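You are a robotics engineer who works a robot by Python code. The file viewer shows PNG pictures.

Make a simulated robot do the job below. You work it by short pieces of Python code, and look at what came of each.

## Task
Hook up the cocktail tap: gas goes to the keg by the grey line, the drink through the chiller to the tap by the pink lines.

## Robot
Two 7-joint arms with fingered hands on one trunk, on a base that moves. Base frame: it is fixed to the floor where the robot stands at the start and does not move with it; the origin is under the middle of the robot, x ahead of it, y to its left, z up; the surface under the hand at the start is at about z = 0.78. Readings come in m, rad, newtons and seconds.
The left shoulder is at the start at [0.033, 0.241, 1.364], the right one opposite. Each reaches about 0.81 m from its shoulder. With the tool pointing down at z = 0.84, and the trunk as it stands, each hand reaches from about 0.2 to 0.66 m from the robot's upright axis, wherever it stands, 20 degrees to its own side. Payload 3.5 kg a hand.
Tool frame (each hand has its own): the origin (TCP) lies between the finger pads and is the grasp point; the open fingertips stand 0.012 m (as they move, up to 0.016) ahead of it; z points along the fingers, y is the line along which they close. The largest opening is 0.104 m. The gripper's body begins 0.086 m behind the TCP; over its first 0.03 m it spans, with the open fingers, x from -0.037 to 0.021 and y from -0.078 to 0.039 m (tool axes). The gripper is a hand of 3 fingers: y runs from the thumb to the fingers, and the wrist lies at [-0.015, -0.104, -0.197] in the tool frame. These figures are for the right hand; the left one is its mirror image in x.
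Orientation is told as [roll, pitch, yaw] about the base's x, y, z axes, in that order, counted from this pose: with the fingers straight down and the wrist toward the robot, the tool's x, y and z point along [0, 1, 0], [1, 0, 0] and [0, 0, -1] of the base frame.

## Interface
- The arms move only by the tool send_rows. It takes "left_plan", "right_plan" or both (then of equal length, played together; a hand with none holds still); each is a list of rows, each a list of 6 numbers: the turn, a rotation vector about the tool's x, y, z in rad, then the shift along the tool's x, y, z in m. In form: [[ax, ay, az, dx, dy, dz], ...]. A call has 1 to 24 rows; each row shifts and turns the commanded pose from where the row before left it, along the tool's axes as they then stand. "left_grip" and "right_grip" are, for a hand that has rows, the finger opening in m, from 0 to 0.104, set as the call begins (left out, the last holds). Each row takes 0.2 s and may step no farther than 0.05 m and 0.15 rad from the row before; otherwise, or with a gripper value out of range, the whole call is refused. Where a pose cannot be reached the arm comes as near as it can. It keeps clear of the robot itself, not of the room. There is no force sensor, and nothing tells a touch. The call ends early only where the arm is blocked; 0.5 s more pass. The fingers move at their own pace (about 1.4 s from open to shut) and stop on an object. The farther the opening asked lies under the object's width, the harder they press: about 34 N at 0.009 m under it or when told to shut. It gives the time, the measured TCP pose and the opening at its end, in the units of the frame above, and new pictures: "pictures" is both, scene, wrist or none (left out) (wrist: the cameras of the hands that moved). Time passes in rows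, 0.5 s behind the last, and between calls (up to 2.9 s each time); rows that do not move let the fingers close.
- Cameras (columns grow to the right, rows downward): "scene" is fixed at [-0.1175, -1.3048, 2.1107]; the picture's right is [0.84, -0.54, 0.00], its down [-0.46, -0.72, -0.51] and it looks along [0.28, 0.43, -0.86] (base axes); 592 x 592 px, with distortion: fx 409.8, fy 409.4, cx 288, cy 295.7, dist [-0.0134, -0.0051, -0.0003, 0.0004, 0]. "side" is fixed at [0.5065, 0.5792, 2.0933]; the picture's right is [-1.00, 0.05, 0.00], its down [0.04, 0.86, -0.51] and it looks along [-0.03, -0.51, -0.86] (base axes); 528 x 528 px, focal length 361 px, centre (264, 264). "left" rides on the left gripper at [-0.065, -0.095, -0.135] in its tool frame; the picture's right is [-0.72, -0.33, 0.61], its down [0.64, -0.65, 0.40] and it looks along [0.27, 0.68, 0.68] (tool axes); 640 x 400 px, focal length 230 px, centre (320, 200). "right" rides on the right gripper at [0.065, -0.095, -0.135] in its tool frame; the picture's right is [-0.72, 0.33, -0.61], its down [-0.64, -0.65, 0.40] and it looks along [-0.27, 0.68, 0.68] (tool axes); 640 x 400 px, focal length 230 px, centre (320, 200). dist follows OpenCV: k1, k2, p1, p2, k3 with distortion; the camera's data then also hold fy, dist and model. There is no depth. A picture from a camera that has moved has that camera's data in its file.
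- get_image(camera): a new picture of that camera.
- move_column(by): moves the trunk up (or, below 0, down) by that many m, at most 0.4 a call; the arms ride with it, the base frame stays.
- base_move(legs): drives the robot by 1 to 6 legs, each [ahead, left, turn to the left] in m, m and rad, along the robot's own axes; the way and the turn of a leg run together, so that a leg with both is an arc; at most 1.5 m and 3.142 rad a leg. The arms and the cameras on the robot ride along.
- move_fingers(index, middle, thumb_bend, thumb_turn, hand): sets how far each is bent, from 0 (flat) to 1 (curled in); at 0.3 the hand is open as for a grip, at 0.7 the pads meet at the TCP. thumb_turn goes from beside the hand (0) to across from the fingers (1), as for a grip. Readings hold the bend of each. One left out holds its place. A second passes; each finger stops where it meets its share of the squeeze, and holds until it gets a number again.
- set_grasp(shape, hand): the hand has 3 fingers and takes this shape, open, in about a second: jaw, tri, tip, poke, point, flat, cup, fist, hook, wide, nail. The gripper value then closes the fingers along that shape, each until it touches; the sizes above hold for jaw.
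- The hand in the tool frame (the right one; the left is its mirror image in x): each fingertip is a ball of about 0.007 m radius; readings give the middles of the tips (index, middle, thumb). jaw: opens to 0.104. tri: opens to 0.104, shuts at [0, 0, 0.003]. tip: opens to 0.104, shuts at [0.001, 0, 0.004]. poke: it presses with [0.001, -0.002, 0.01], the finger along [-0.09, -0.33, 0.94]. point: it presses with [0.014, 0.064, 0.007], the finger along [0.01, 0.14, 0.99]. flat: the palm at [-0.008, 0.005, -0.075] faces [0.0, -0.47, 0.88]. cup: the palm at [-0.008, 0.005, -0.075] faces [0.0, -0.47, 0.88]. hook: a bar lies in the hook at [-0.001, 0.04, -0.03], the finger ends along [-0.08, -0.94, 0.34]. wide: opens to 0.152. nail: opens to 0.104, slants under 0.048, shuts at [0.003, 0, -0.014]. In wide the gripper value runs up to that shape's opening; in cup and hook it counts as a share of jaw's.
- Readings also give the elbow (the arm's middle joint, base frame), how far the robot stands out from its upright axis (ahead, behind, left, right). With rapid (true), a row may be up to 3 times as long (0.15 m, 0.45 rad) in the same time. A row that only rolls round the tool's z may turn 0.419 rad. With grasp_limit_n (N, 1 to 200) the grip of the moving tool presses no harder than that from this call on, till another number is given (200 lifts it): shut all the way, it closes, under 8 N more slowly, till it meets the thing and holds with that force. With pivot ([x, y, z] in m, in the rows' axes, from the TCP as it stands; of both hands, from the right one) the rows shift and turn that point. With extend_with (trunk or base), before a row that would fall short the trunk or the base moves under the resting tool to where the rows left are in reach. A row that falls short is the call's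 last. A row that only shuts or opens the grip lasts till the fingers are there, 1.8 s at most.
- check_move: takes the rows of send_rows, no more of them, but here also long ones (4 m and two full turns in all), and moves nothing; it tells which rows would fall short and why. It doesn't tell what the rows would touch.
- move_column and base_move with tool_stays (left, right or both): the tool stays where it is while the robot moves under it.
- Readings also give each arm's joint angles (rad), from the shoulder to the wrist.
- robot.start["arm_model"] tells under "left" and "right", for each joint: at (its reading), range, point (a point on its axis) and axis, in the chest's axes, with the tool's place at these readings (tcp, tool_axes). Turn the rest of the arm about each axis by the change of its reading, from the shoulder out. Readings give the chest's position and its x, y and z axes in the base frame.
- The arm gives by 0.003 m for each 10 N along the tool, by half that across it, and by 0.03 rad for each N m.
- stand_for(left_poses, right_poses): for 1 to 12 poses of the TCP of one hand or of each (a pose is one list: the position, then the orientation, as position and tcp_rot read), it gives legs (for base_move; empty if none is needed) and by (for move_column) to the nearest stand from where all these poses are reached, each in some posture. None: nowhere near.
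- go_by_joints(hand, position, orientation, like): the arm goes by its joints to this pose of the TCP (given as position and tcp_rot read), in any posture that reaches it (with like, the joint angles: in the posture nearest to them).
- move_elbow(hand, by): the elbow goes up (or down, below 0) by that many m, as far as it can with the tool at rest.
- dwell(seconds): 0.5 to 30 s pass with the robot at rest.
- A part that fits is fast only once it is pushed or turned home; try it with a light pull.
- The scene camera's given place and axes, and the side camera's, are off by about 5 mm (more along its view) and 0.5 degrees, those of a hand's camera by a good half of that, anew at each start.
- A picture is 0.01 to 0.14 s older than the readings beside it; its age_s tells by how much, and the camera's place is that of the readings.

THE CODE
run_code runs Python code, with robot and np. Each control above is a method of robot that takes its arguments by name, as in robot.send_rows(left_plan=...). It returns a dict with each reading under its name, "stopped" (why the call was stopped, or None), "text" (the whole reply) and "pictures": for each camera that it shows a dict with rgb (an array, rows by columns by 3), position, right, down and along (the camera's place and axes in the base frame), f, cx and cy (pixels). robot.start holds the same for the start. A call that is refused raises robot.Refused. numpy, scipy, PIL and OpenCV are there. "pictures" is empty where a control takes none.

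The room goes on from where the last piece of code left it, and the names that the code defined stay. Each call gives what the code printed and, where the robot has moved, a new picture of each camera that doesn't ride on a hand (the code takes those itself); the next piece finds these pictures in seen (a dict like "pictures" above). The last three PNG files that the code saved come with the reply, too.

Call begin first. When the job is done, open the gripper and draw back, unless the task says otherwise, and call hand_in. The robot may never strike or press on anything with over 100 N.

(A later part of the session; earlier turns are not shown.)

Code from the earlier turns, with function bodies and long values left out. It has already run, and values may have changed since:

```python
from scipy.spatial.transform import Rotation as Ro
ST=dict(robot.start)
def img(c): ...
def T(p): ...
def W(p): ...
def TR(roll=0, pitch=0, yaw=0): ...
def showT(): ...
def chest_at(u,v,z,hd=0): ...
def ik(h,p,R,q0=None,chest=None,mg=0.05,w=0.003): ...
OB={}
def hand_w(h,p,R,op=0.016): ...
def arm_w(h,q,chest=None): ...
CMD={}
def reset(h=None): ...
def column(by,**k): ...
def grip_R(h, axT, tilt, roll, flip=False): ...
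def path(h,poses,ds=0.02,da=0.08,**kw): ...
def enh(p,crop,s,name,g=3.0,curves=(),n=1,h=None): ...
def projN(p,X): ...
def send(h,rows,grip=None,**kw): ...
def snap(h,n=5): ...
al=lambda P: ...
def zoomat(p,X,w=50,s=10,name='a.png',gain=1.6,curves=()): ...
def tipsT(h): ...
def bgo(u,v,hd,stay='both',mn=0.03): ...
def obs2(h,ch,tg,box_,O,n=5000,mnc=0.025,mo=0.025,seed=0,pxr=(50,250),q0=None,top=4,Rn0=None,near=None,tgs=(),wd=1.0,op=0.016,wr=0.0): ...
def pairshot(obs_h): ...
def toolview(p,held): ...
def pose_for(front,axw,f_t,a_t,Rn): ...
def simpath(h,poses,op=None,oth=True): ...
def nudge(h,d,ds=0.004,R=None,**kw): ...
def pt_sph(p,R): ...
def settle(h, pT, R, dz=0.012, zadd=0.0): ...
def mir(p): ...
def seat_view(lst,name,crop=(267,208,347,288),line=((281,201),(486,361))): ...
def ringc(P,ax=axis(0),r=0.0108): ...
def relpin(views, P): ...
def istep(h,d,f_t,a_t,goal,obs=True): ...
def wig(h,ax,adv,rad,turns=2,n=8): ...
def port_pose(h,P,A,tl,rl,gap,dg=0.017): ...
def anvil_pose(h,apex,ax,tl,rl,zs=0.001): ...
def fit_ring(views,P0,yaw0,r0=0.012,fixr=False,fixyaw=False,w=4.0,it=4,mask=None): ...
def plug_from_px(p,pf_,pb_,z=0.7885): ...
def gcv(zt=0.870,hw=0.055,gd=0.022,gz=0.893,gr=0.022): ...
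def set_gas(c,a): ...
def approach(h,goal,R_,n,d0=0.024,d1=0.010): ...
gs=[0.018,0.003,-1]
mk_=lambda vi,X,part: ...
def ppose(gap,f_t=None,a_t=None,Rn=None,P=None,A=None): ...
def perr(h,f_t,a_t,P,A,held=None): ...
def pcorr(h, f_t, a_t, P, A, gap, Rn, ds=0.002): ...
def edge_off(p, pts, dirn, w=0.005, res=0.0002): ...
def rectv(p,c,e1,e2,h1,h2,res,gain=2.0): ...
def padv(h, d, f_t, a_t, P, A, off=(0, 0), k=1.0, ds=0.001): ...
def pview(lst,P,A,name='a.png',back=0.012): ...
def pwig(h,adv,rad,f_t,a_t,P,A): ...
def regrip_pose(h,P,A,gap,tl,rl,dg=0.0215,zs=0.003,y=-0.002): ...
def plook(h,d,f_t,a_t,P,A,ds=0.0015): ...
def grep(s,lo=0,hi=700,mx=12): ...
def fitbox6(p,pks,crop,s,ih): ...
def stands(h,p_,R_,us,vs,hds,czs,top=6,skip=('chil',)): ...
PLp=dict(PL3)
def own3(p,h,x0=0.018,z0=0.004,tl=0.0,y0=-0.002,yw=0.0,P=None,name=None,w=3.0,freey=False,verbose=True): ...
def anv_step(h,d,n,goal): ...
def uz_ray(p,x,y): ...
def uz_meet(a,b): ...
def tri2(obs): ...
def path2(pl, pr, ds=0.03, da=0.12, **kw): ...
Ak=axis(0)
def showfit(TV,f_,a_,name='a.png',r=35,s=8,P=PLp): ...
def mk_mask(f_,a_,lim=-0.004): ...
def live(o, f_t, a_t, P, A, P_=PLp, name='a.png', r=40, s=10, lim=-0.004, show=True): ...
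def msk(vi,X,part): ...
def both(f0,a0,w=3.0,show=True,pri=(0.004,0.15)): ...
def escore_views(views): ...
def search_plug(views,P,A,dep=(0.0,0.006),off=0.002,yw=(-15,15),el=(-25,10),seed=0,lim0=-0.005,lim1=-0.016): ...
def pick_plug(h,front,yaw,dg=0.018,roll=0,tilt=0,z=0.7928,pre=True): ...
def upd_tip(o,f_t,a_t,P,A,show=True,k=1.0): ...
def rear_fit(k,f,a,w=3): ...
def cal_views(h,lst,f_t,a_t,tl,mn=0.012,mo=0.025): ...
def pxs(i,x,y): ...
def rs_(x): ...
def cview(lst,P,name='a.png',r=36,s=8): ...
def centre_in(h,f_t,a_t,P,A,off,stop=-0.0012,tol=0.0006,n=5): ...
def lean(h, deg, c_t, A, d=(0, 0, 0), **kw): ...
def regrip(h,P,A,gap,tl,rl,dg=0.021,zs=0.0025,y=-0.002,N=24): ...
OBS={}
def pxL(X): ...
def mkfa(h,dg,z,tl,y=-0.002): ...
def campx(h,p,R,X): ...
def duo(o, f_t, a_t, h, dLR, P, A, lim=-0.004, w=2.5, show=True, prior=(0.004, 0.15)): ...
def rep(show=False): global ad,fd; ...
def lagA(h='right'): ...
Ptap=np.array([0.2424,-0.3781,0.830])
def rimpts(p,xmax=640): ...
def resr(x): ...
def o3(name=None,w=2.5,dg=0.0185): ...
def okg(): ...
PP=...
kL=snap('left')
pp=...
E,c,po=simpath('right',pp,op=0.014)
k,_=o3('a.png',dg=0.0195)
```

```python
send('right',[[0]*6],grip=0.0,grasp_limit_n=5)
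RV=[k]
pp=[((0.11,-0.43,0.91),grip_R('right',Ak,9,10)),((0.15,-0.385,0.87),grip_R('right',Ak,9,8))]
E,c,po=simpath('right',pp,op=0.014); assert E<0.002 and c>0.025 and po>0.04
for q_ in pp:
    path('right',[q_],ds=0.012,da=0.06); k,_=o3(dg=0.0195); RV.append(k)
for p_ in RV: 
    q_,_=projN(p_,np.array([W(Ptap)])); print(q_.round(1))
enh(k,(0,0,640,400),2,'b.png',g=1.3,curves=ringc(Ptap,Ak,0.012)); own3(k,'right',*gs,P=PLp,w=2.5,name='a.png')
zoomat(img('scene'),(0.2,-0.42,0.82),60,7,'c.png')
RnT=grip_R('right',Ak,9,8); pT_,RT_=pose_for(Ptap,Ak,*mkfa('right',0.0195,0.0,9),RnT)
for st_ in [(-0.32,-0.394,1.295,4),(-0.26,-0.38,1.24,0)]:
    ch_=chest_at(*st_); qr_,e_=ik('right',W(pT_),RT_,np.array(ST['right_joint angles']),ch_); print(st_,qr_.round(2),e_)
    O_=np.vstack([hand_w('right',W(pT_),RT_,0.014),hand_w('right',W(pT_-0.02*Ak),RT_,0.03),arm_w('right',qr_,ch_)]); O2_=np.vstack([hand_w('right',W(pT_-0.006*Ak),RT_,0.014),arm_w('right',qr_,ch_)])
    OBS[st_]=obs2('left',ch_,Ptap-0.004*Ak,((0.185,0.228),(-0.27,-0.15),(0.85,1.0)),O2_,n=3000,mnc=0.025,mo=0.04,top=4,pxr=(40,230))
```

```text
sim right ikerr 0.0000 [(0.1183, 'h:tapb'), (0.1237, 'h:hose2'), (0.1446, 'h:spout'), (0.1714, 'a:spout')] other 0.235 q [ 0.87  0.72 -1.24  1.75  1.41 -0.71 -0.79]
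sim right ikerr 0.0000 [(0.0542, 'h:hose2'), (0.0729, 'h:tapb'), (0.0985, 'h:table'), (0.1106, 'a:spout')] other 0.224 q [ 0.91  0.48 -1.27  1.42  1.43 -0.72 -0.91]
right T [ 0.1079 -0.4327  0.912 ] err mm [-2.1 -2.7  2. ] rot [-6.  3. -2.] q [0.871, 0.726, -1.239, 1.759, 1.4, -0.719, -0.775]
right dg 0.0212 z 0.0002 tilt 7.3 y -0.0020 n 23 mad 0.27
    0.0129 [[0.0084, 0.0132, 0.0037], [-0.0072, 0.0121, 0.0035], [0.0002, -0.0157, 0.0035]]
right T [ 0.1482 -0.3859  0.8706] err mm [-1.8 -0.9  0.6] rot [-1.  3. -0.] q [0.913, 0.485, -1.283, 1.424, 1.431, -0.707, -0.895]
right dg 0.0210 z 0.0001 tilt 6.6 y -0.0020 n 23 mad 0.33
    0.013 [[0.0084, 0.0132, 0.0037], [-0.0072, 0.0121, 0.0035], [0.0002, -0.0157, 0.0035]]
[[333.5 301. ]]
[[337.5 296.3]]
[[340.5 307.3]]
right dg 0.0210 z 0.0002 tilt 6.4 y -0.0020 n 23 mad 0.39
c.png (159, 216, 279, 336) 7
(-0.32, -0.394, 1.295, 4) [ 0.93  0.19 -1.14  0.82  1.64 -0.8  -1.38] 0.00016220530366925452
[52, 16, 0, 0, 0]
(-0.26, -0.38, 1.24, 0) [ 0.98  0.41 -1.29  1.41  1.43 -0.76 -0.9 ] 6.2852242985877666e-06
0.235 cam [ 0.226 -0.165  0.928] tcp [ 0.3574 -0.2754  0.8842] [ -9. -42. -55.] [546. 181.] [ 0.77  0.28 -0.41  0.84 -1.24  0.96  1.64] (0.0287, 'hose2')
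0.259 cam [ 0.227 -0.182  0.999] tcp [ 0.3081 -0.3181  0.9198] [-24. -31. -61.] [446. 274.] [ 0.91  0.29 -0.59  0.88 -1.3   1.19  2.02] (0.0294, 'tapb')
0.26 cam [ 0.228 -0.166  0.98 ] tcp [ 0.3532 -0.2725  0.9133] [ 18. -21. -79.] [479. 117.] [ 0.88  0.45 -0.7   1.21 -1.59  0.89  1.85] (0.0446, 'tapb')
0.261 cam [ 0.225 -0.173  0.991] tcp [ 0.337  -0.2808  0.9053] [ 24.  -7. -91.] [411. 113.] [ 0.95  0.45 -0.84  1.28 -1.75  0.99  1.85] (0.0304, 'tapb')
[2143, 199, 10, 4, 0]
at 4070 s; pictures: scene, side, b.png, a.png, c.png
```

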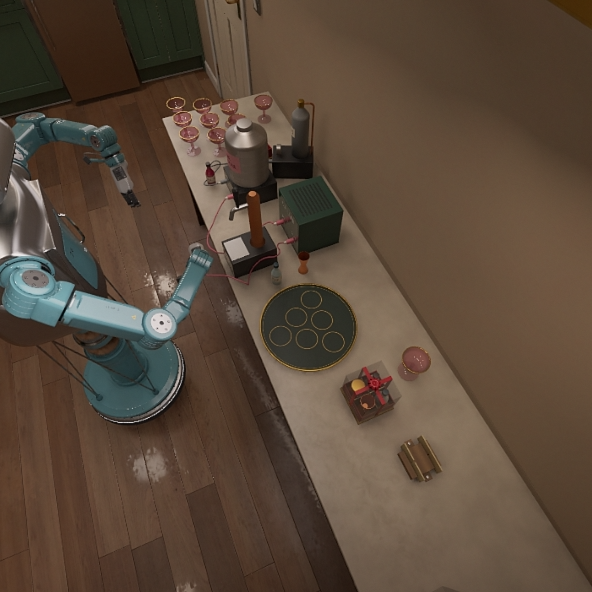

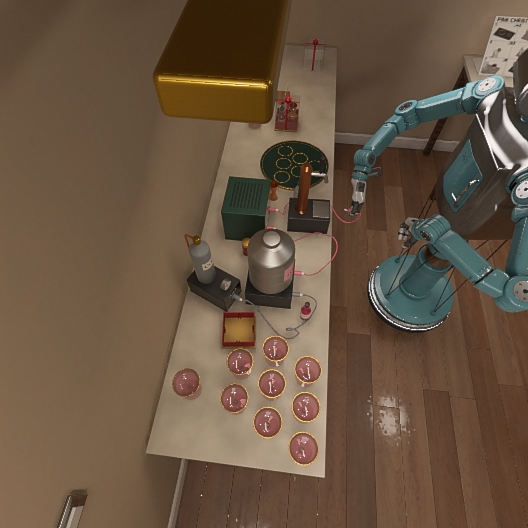

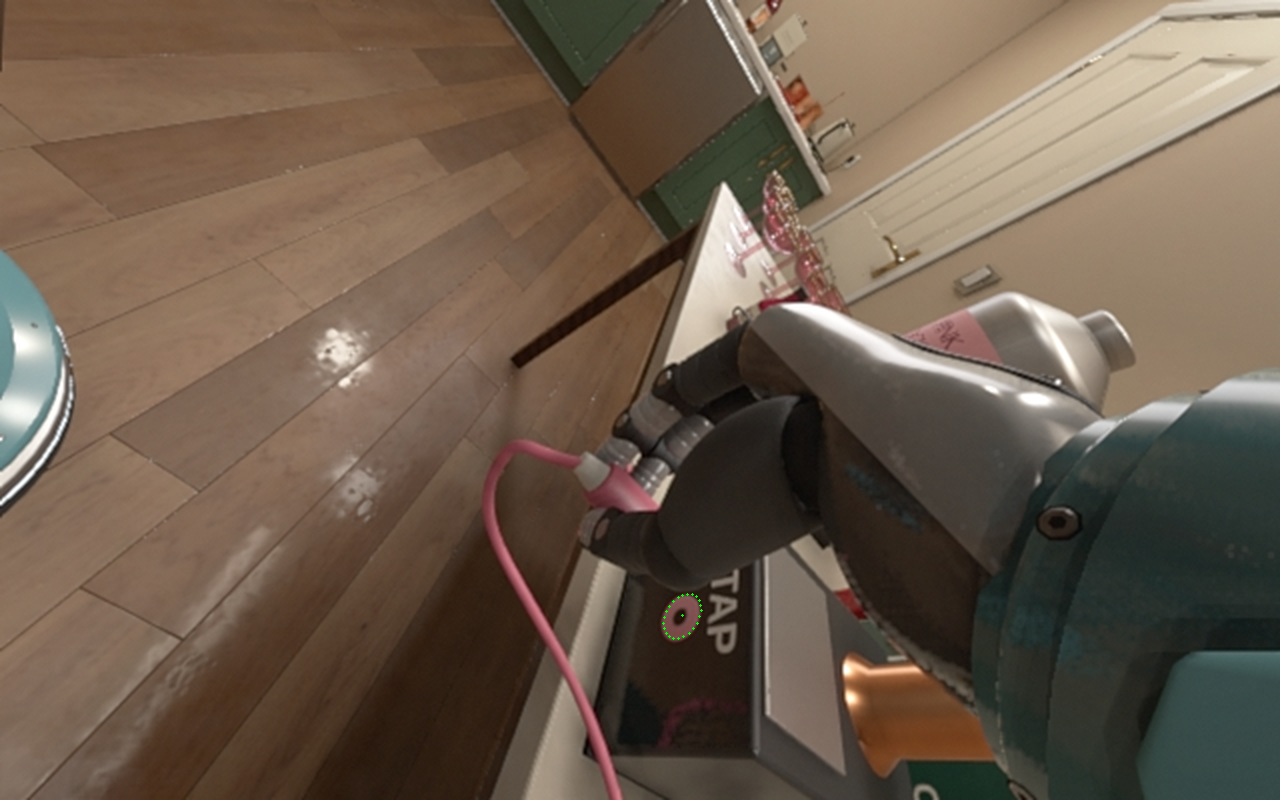

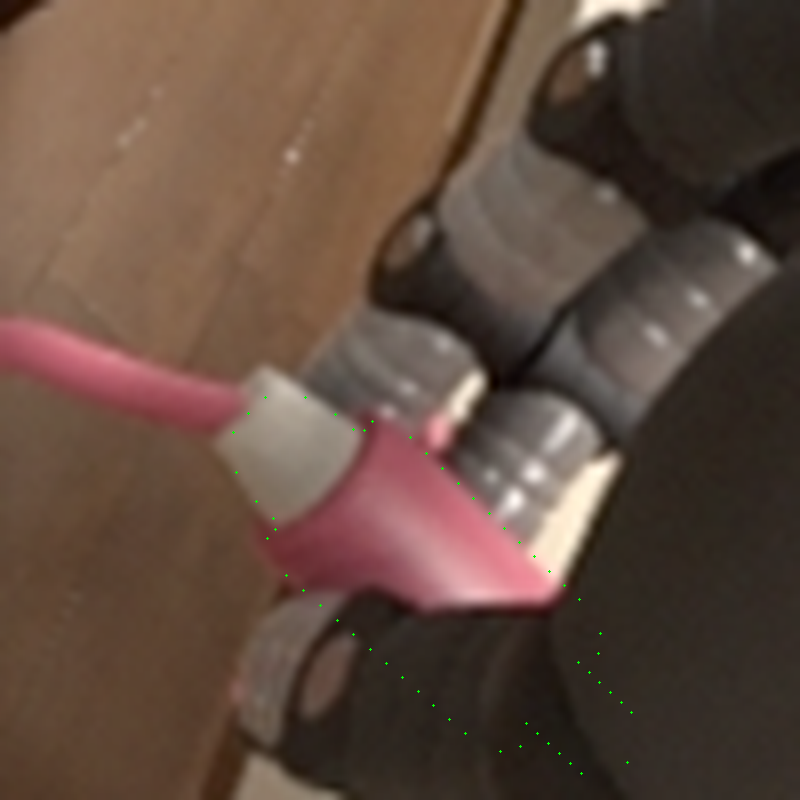

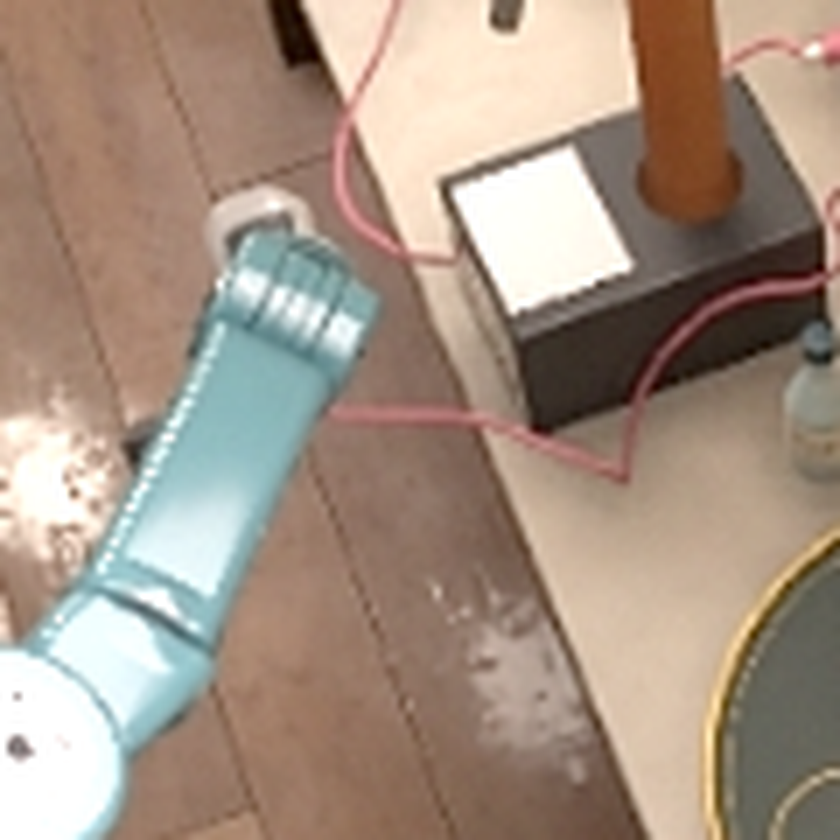

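```python
bgo(-0.265,-0.38,0,stay='right'); column(-0.055,tool_stays='right'); showT(); reset()
k,_=o3(dg=0.019); RV2=[k]
pOb,ROb,qOb=OBS[(-0.26,-0.38,1.24,0)][2]; pOb1=pOb+np.array([-0.016,0,0])
ppL=[((0.16,-0.19,0.98),TR(12,-8,-84)),((0.27,-0.245,0.945),ROb),(pOb1,ROb)]
E,c,po=simpath('left',ppL,op=0.02); assert E<0.003 and c>0.025 and po>0.04
pp=[((0.15,-0.385,0.84),RnT),((0.17,-0.378,0.845),RnT)]
E,c,po=simpath('right',pp,op=0.014); assert E<0.002 and c>0.015
for q_ in pp:
    path('right',[q_],ds=0.012,da=0.06); k,_=o3(dg=0.019); RV2.append(k)
path('left',ppL,ds=0.03,da=0.1)
o=pairshot('left'); RV2.append(o['own'])
for p_ in RV2: print(projN(p_,np.array([W(Ptap)]))[0].round(1))
fit_ring(RV,Ptap,0,fixr=True); PtR,_=fit_ring(RV2[:1],Ptap,0,fixr=True,fixyaw=True)
enh(o,(0,0,640,400),2,'a.png',g=1.3); enh(o['own'],(220,170,420,370),4,'b.png',g=1.3,curves=ringc(PtR,Ak,0.012)); zoomat(img('scene'),(0.27,-0.44,0.82),55,7,'c.png')
```

```text
[(0.3009, 'hose2'), 'right', array([ 0.85,  0.52, -1.32,  1.64,  1.25, -0.71, -0.72]), np.float64(0.0), (0.1121, 'spout')]
None
base [-0.2631 -0.3789] 0.1 None
chest [-0.2291 -0.3794  1.2417] None
left T [ 0.0714 -0.1543  0.9667] rpy [  7.7   2.9 -90.4] open 0.0189 q [0.513, 1.204, -0.543, 2.304, -1.587, 1.187, 2.36] elb [-0.1385  0.1382  1.1362]
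right T [ 0.1509 -0.3851  0.8709] rpy [-8.8 -8.  89.8] open 0.013 q [0.949, 0.569, -1.279, 1.801, 1.215, -0.812, -0.572] elb [-0.0054 -0.7573  1.0655]
base (array([-0.2633, -0.379 ]), 0.0020000000000000018) chest [-0.2291 -0.3794  1.2417] t 4075.0
right dg 0.0209 z 0.0001 tilt 7.2 y -0.0020 n 23 mad 0.42
    0.013 [[0.0084, 0.0132, 0.0037], [-0.0072, 0.0121, 0.0035], [0.0002, -0.0157, 0.0035]]
sim left ikerr 0.0000 [(0.1316, 'h:hose2'), (0.1646, 'h:spout'), (0.1654, 'h:tapb'), (0.2088, 'h:table')] other 0.133 q [ 0.63  0.98 -0.56  2.07 -1.62  1.13  2.33]
sim left ikerr 0.0000 [(0.0859, 'h:tapb'), (0.0924, 'h:spout'), (0.0925, 'h:hose2'), (0.142, 'a:keg')] other 0.114 q [ 0.67  0.66 -0.6   1.67 -1.67  0.91  2.1 ]
sim left ikerr 0.0000 [(0.0439, 'h:tapb'), (0.0545, 'h:tower'), (0.061, 'h:hose2'), (0.0915, 'a:keg')] other 0.135 q [ 0.83  0.44 -0.64  1.25 -1.64  0.92  1.87]
sim right ikerr 0.0000 [(0.036, 'h:hose2'), (0.072, 'h:tapb'), (0.0745, 'h:table'), (0.1086, 'a:tapb')] other 0.169 q [ 0.9   0.55 -1.3   1.73  1.21 -0.75 -0.64]
sim right ikerr 0.0000 [(0.0305, 'h:hose2'), (0.0525, 'h:tapb'), (0.0669, 'h:table'), (0.0958, 'a:spout')] other 0.172 q [ 0.94  0.5  -1.29  1.65  1.27 -0.77 -0.69]
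right T [ 0.1498 -0.3851  0.8415] err mm [-0.2 -0.1  1.5] rot [-1.  3. -2.] q [0.904, 0.55, -1.299, 1.735, 1.211, -0.759, -0.635]
right dg 0.0192 z -0.0000 tilt 9.6 y -0.0020 n 24 mad 0.19
    0.0135 [[0.0084, 0.0132, 0.0037], [-0.0072, 0.0121, 0.0035], [0.0002, -0.016, 0.0036]]
right T [ 0.17   -0.3791  0.8472] err mm [-0.  -1.1  2.2] rot [-1.  3. -2.] q [0.939, 0.506, -1.286, 1.656, 1.269, -0.775, -0.688]
right dg 0.0191 z 0.0009 tilt 10.8 y -0.0020 n 25 mad 0.21
    0.0123 [[0.0084, 0.0132, 0.0037], [-0.0097, 0.0104, 0.0048], [0.0002, -0.016, 0.0036]]
left T [ 0.3349 -0.2701  0.9141] err mm [-2.3  2.4  0.8] rot [ 1. -3. -5.] q [0.827, 0.447, -0.646, 1.262, -1.637, 0.922, 1.871]
307 left [ 0.2106 -0.1631  0.9832]
[[338.2 305.5]]
[[361.9 302.3]]
[[345.9 296.9]]
[[346.1 296.9]]
ring [ 0.2392 -0.3811  0.8317] yaw 2.8 r 0.0120 n 160 mad 0.13
ring [ 0.2384 -0.3818  0.8328] yaw 0.0 r 0.0120 n 60 mad 0.18
c.png (183, 219, 293, 329) 7
at 4080 s; pictures: scene, side, a.png, b.png, c.png
```

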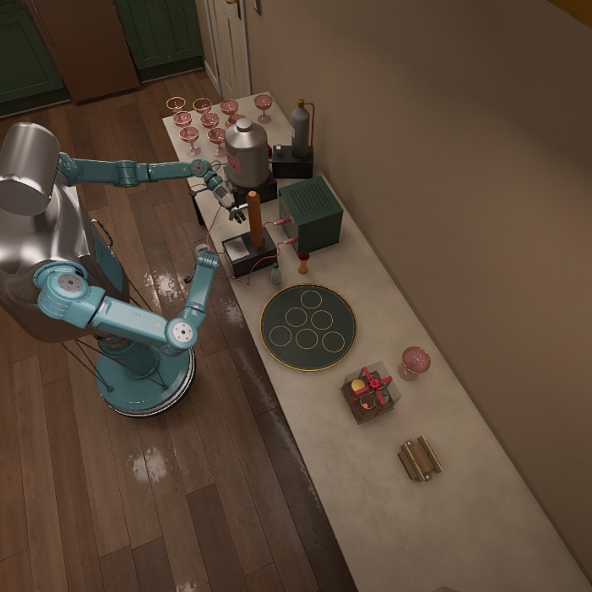

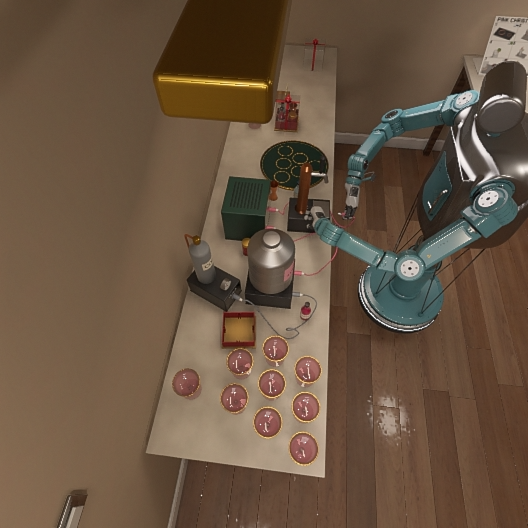

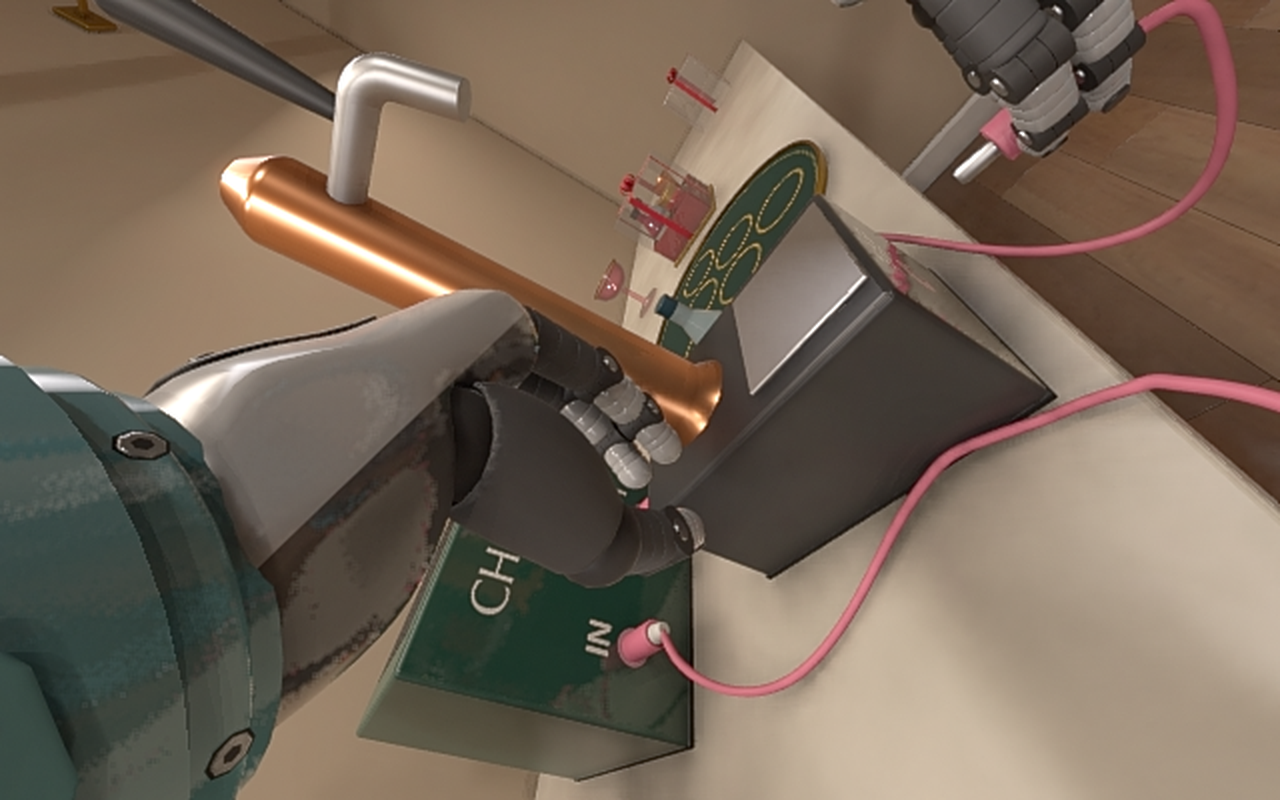

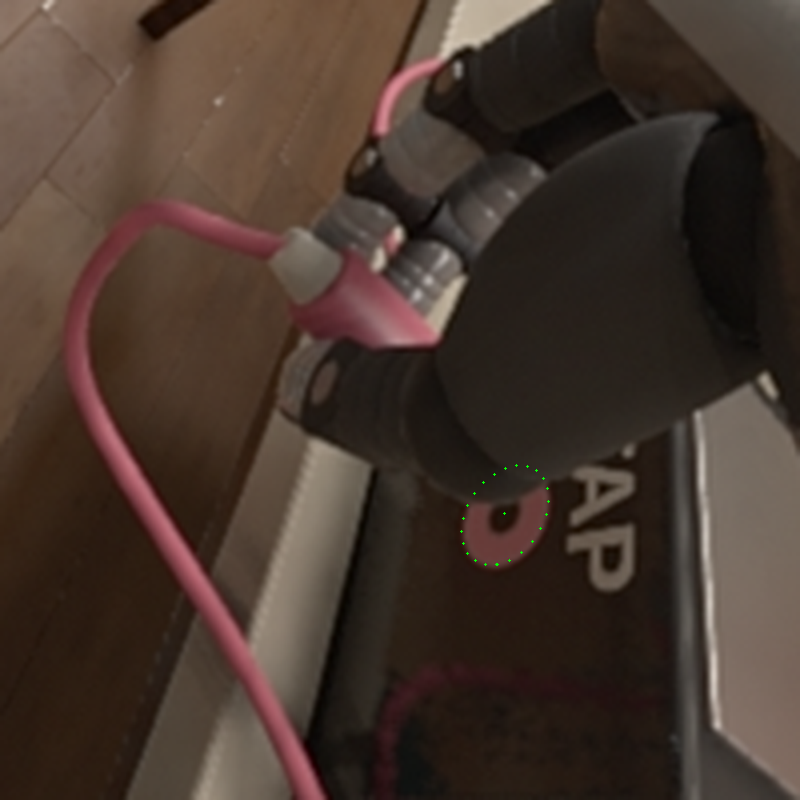

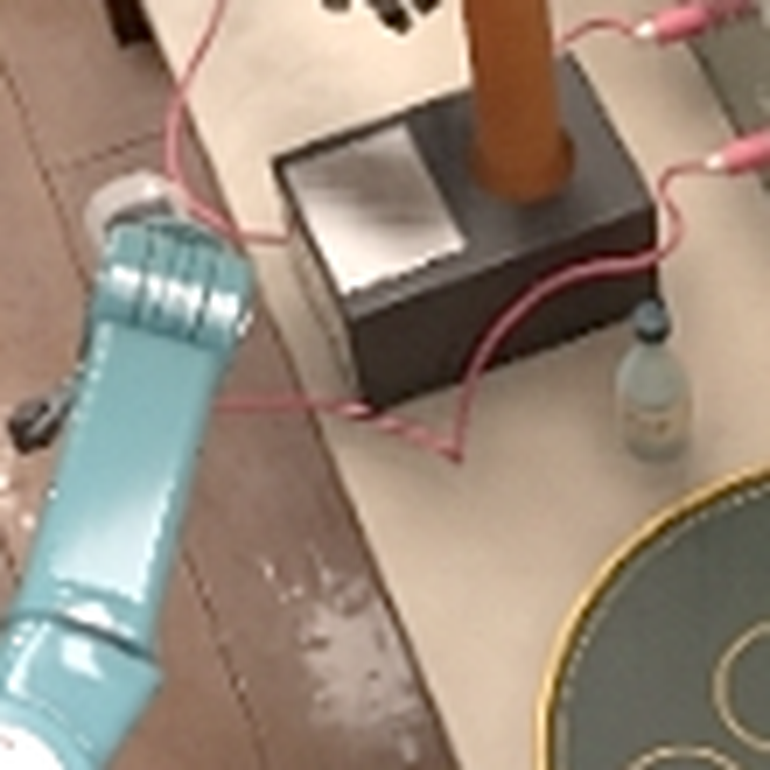

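```python
def onray(p,X,z=0.830):
    c=T(p['position']); return c+(X-c)*(z-c[2])/(X[2]-c[2])
for p_ in RV+RV2[:1]:
    X,_=fit_ring([p_],Ptap+[-0.002,-0.002,0.001],0,fixr=True,fixyaw=True); print('   ->',onray(p_,X))
for p_ in RV2[2:]:
    X,_=fit_ring([p_],np.array([0.2414,-0.3796,0.830]),0,fixr=True,fixyaw=True,mask=lambda vi,q:q[1]<296-(q[0]-345)*0.3); print('   ->',onray(p_,X))
zoomat(o,Ptap,35,12,'a.png',gain=1.6)
nudge('left',[-0.022,0,0],ds=0.011); o2=pairshot('left'); zoomat(o2,Ptap,35,12,'b.png',gain=1.6,curves=ringc(np.array([0.2414,-0.3796,0.830]),Ak,0.012))
X,_=fit_ring([o2],np.array([0.2414,-0.3796,0.830]),0,fixr=True,fixyaw=True); print(onray(o2,X))
```

```text
ring [ 0.2306 -0.3877  0.8389] yaw 0.0 r 0.0120 n 60 mad 0.13
   -> [ 0.2406 -0.3804  0.83  ]
ring [ 0.2318 -0.3866  0.8385] yaw 0.0 r 0.0120 n 39 mad 0.10
   -> [ 0.2416 -0.3791  0.83  ]
ring [ 0.2371 -0.3824  0.8336] yaw 0.0 r 0.0120 n 60 mad 0.16
   -> [ 0.2413 -0.3796  0.83  ]
ring [ 0.2384 -0.3818  0.8328] yaw 0.0 r 0.0120 n 60 mad 0.18
   -> [ 0.2416 -0.3797  0.83  ]
ring [ 0.2416 -0.3805  0.8308] yaw 0.0 r 0.0120 n 35 mad 0.09
   -> [ 0.2426 -0.3798  0.83  ]
ring [ 0.2419 -0.3803  0.8306] yaw 0.0 r 0.0120 n 35 mad 0.11
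   -> [ 0.2426 -0.3798  0.83  ]
a.png (422, 100, 492, 170) 12
left T [ 0.3138 -0.2726  0.9122] err mm [-1.4 -0.1 -1.1] rot [ 0. -1. -3.] q [0.77, 0.492, -0.649, 1.381, -1.663, 0.897, 1.936]
308 left [ 0.19   -0.1638  0.9819]
b.png (404, 117, 474, 187) 12
ring [ 0.2449 -0.3859  0.8248] yaw 0.0 r 0.0120 n 57 mad 0.27
[ 0.2431 -0.3784  0.83  ]
at 4083 s; pictures: scene, side, a.png, b.png
```

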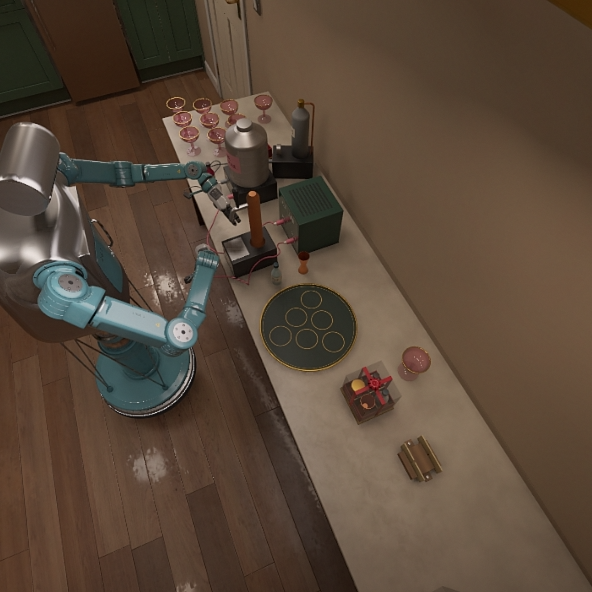

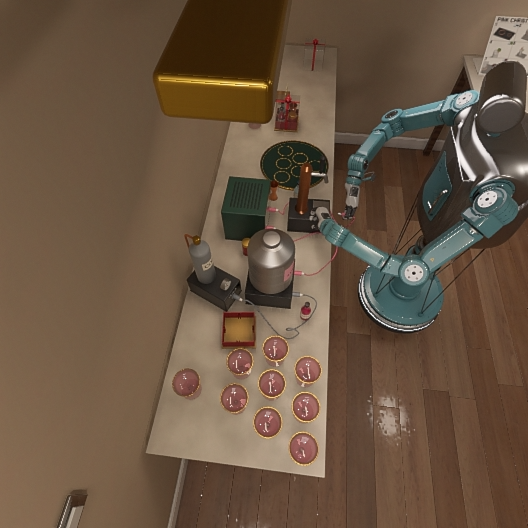

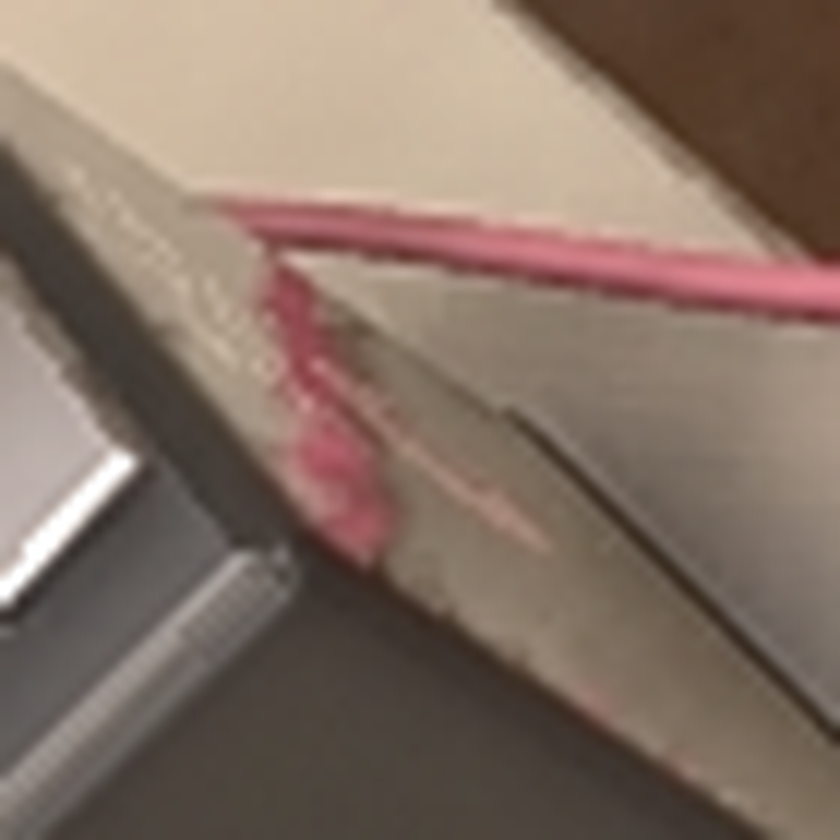

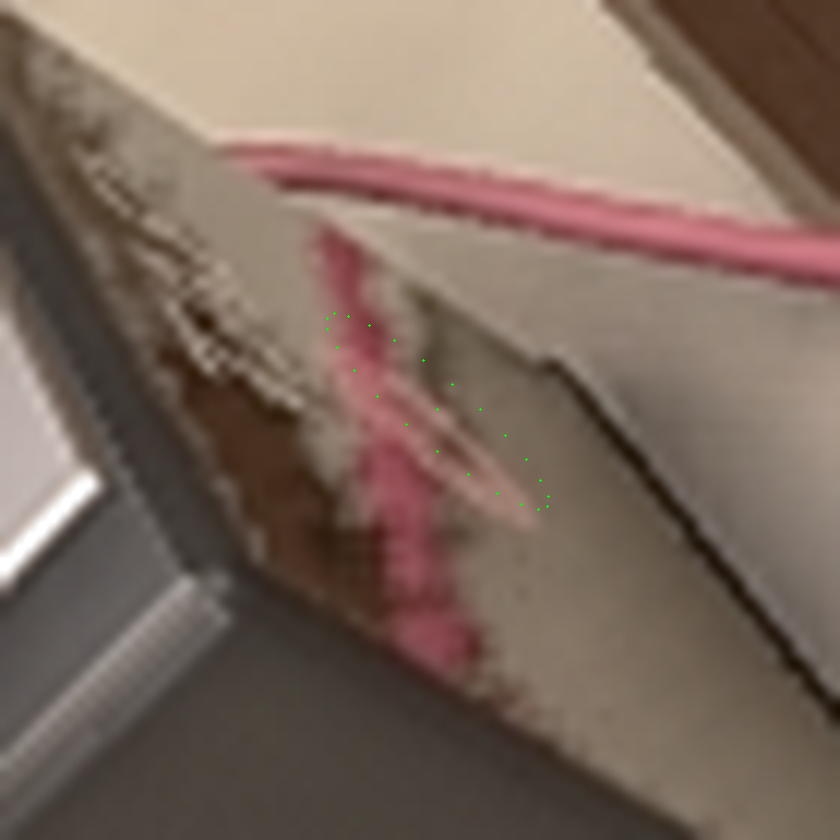

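```python
PtL=onray(o2,X); Ptap=np.array([0.2424,-0.3797,0.830]); dLT=Ptap-PtL
f1,a1=own3(o2['own'],'right',0.0192,0.0005,10,P=PLp,w=2.5)
p_,R_=pose_for(Ptap-0.025*Ak,Ak,f1,a1,grip_R('right',Ak,10,8))
E,c,po=simpath('right',[(p_,R_)],op=0.014); assert E<0.002 and po>0.03
path('right',[(p_+[-0.012,0,0.002],R_),(p_,R_)],ds=0.006,da=0.04)
o=pairshot('left'); HS=[o]; f1,a1=own3(o['own'],'right',*gs,P=PLp,w=2.5)
fd,ad=duo(o,f1+[0,0.0007,0.001],a1,'right',dLT,Ptap,Ak,w=4,show=False); fd,ad=duo(o,fd,ad,'right',dLT,Ptap,Ak,w=2.5)
zoomat(img('scene'),(0.27,-0.44,0.82),55,6,'c.png')
```

```text
right dg 0.0207 z 0.0006 tilt 7.1 y -0.0020 n 23 mad 0.23
sim right ikerr 0.0000 [(0.0237, 'h:hose2'), (0.0256, 'h:tapb'), (0.0417, 'h:table'), (0.0709, 'a:tapb')] other 0.095 q [ 0.95  0.43 -1.26  1.46  1.41 -0.79 -0.86]
right T [ 0.196  -0.3794  0.832 ] err mm [-0.6 -1.6  1.1] rot [-1. -2.  4.] q [0.953, 0.435, -1.265, 1.466, 1.41, -0.791, -0.866]
309 left [ 0.19   -0.1638  0.982 ]
right dg 0.0208 z 0.0009 tilt 8.7 y -0.0020 n 22 mad 0.17
  duo f [-0.0212 -0.0031  0.0026] tilt 3.3 yaw -4.0
  tip: along -9.7 left -3.6 up 2.4 | yaw -4.3 el 3.4
  duo f [-0.0211 -0.0032  0.0026] tilt 3.8 yaw -3.7
  tip: along -9.8 left -3.6 up 2.3 | yaw -3.9 el 3.0
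c.png (183, 219, 293, 329) 6
at 4085 s; pictures: scene, side, b.png, a.png, c.png
```

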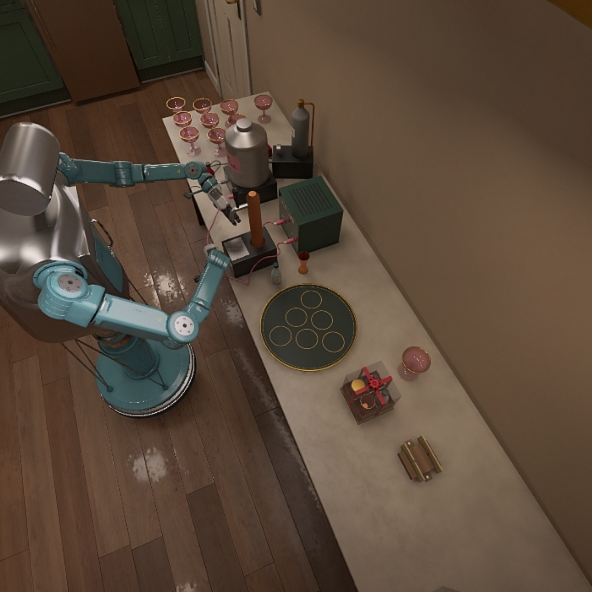

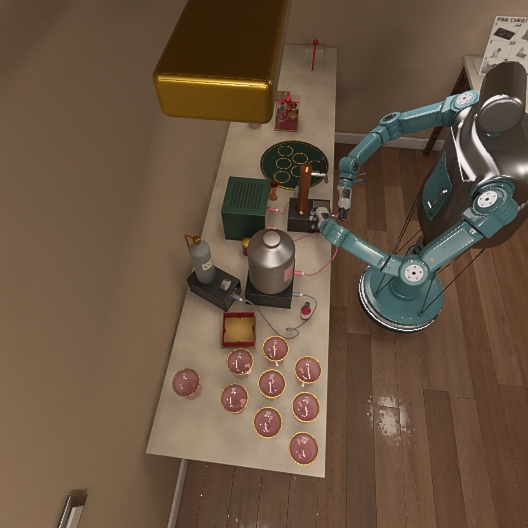

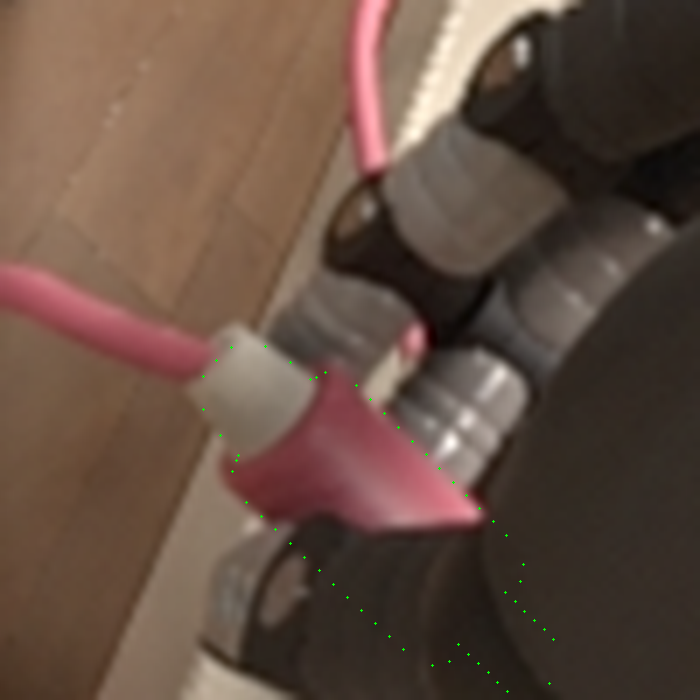

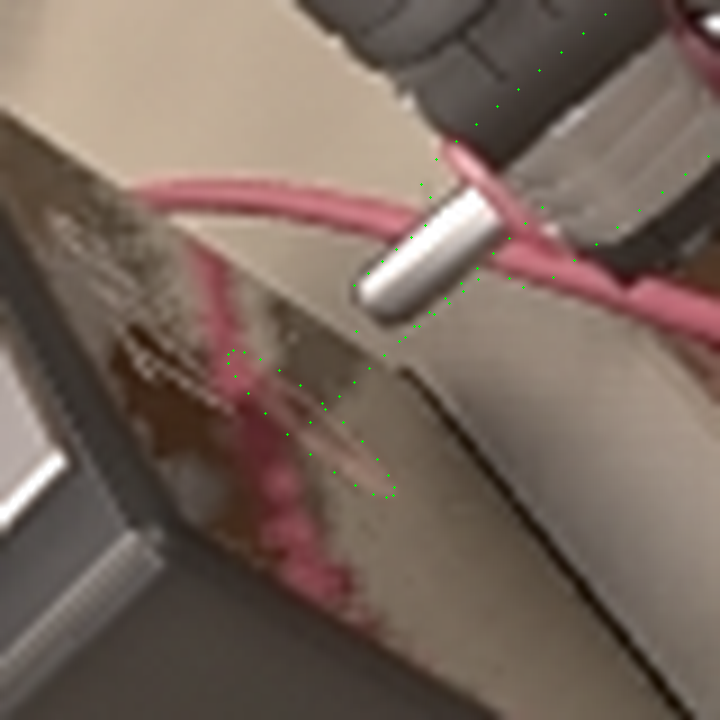

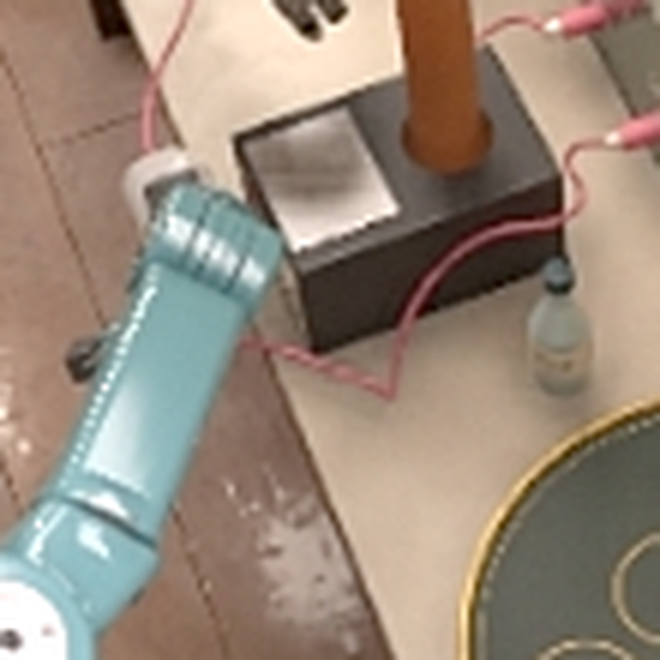

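```python
nudge('left',[0.024,0,0],ds=0.012); o=pairshot('left'); HS.append(o)
X,_=fit_ring([o],PtL,0,fixr=True,fixyaw=True,w=3); PtL2=onray(o,X); print(PtL2)
zoomat(o,Ptap,22,18,'c.png',gain=1.6,curves=ringc(PtL2,Ak,0.012))
dLT=Ptap-PtL2
fd=fd+np.array([0.0015,0,-0.0005])
fd,ad=duo(o,fd,ad,'right',dLT,Ptap,Ak,w=3,show=False,lim=-0.003); fd,ad=duo(o,fd,ad,'right',dLT,Ptap,Ak,w=2,lim=-0.003)
```

```text
left T [ 0.3382 -0.2705  0.9133] err mm [-1.  2. -0.] rot [ 0. -1. -3.] q [0.836, 0.436, -0.648, 1.232, -1.627, 0.923, 1.85]
310 left [ 0.2143 -0.1621  0.9819]
ring [ 0.2434 -0.3825  0.8277] yaw 0.0 r 0.0120 n 31 mad 0.19
[ 0.243  -0.3791  0.83  ]
c.png (436, 109, 480, 153) 18
  duo f [-0.0183 -0.0032  0.002 ] tilt 4.8 yaw -2.5
  tip: along -12.6 left -3.4 up 2.2 | yaw -2.7 el 2.1
  duo f [-0.0182 -0.0026  0.0026] tilt 4.6 yaw -2.5
  tip: along -12.6 left -2.8 up 1.8 | yaw -2.7 el 2.3
at 4086 s; pictures: scene, side, c.png, b.png, a.png
```

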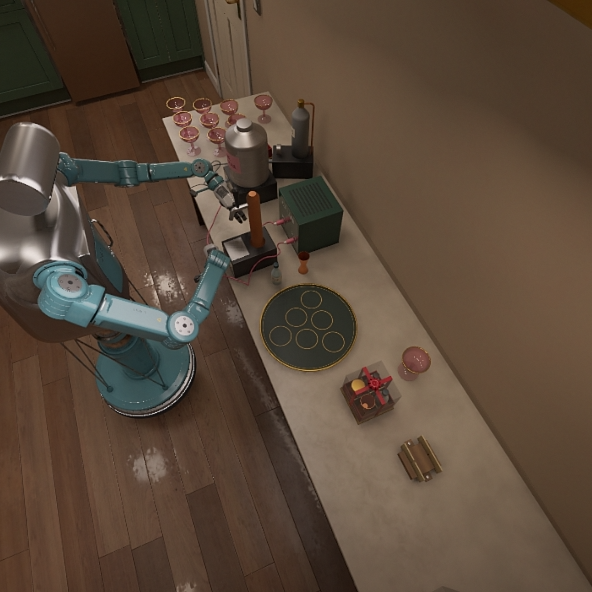

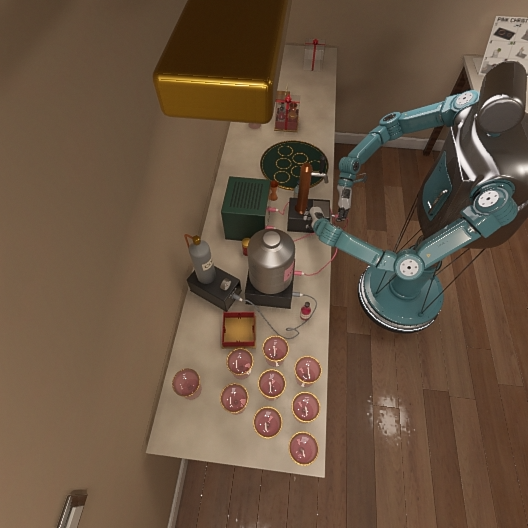

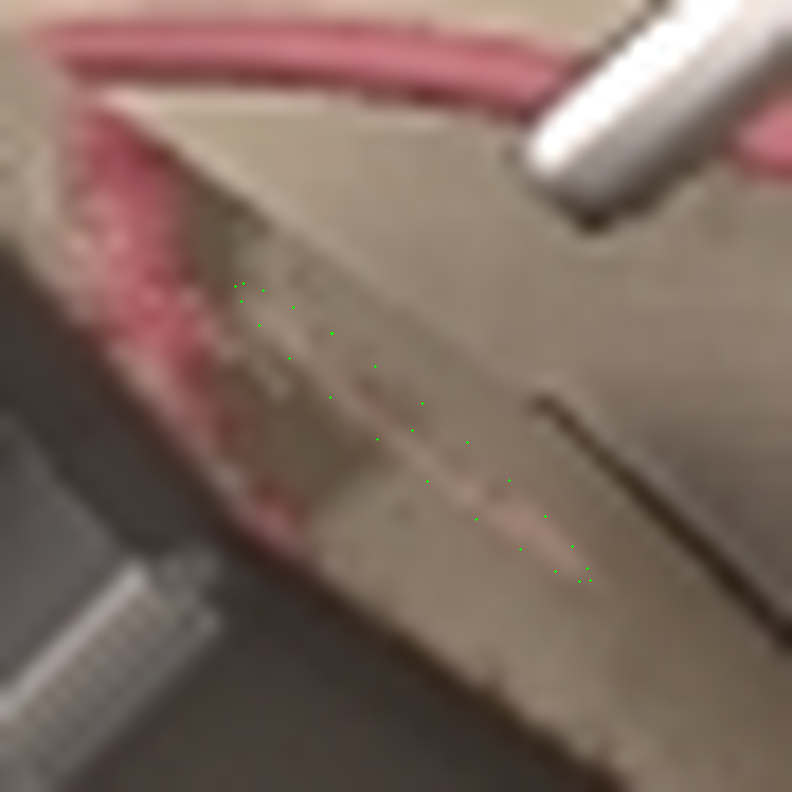

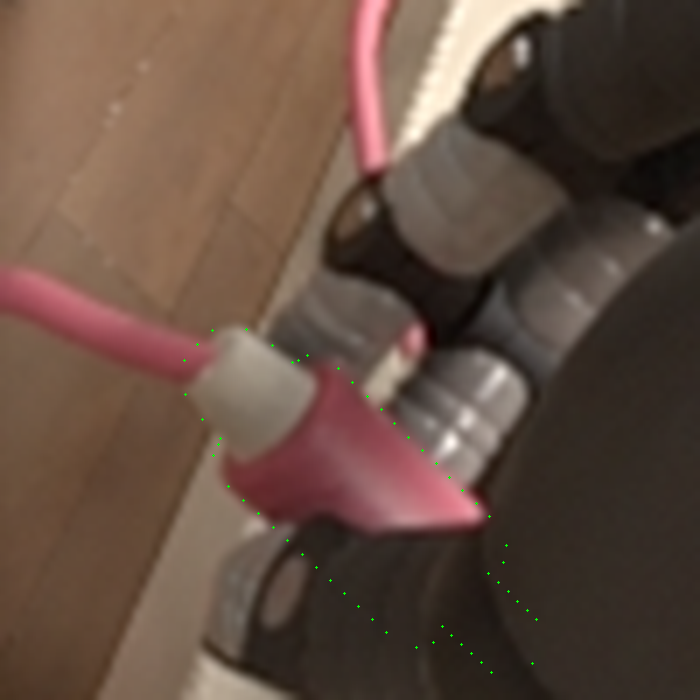

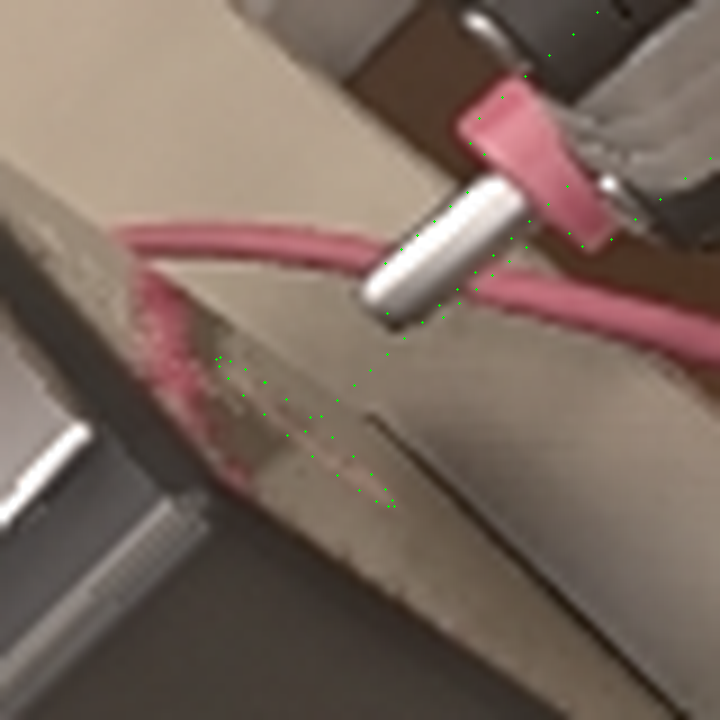

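```python
fd=fd+np.array([-0.0004,-0.0005,-0.0006]); fd0,ad0=fd.copy(),ad.copy()
p0_,R0c=CMD['right'][0],CMD['right'][1]; Rd=Ro.from_rotvec([0,0,np.radians(2.5)]).as_matrix(); c_=p0_+R0c@(fd+0.0148*ad)
path('right',[(T(c_+Rd@(p0_-c_))+np.array([0.005,0.003,-0.002]),Rd@R0c)],ds=0.002,da=0.02)
o=pairshot('left'); HS.append(o); perr('right',fd,ad,Ptap,Ak,o['held'])
centre_in('right',fd,ad,Ptap,Ak,(0,0),stop=-0.0025,n=4)
fd_,ad_=duo(HS[-1],fd,ad,'right',dLT,Ptap,Ak,w=2.5,lim=-0.003)
```

```text
right T [ 0.2021 -0.3785  0.8289] err mm [ 0.7 -2.3  0. ] rot [ 3. -4. -4.] q [0.958, 0.412, -1.257, 1.407, 1.47, -0.815, -0.963]
311 left [ 0.2144 -0.162   0.9819]
  tip: along -7.0 left -1.6 up -1.0 | yaw -0.5 el 2.3
right T [ 0.2032 -0.377   0.8287] err mm [-0.2 -1.7 -0.8] rot [ 1. -4. -4.] q [0.962, 0.401, -1.255, 1.396, 1.47, -0.817, -0.963]
312 left [ 0.2144 -0.1621  0.9819]
  tip: along -5.4 left 1.0 up -0.3 | yaw -0.5 el 2.3
  lag along 0.0 0.0122 [[0.0088, 0.0125, 0.0039], [-0.0097, 0.0104, 0.0048], [0.0004, -0.0159, 0.0029]]
right T [ 0.2071 -0.3789  0.8287] err mm [ 1.9 -3.  -1. ] rot [ 1. -4. -4.] q [0.965, 0.401, -1.251, 1.391, 1.475, -0.822, -0.97]
313 left [ 0.2144 -0.1621  0.9819]
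  tip: along -2.7 left -0.6 up -0.2 | yaw -0.5 el 2.4
  lag along -0.9 0.0126 [[0.0088, 0.0125, 0.0039], [-0.0097, 0.0104, 0.0048], [0.0004, -0.0159, 0.0029]]
right T [ 0.207  -0.3787  0.8288] err mm [ 1.7 -3.2 -1. ] rot [ 3. -4. -4.] q [0.965, 0.401, -1.251, 1.391, 1.475, -0.82, -0.97]
314 left [ 0.2144 -0.1621  0.9819]
  tip: along -2.8 left -0.6 up -0.2 | yaw -0.5 el 2.4
  lag along -0.7 0.0128 [[0.0088, 0.0125, 0.0039], [-0.0097, 0.0104, 0.0048], [0.0004, -0.0159, 0.0029]]
  duo f [-0.018  -0.0037  0.0013] tilt 6.3 yaw -2.0
  tip: along -3.4 left -1.0 up -0.1 | yaw 0.2 el 0.8
at 4091 s; pictures: scene, side, b.png, a.png
```

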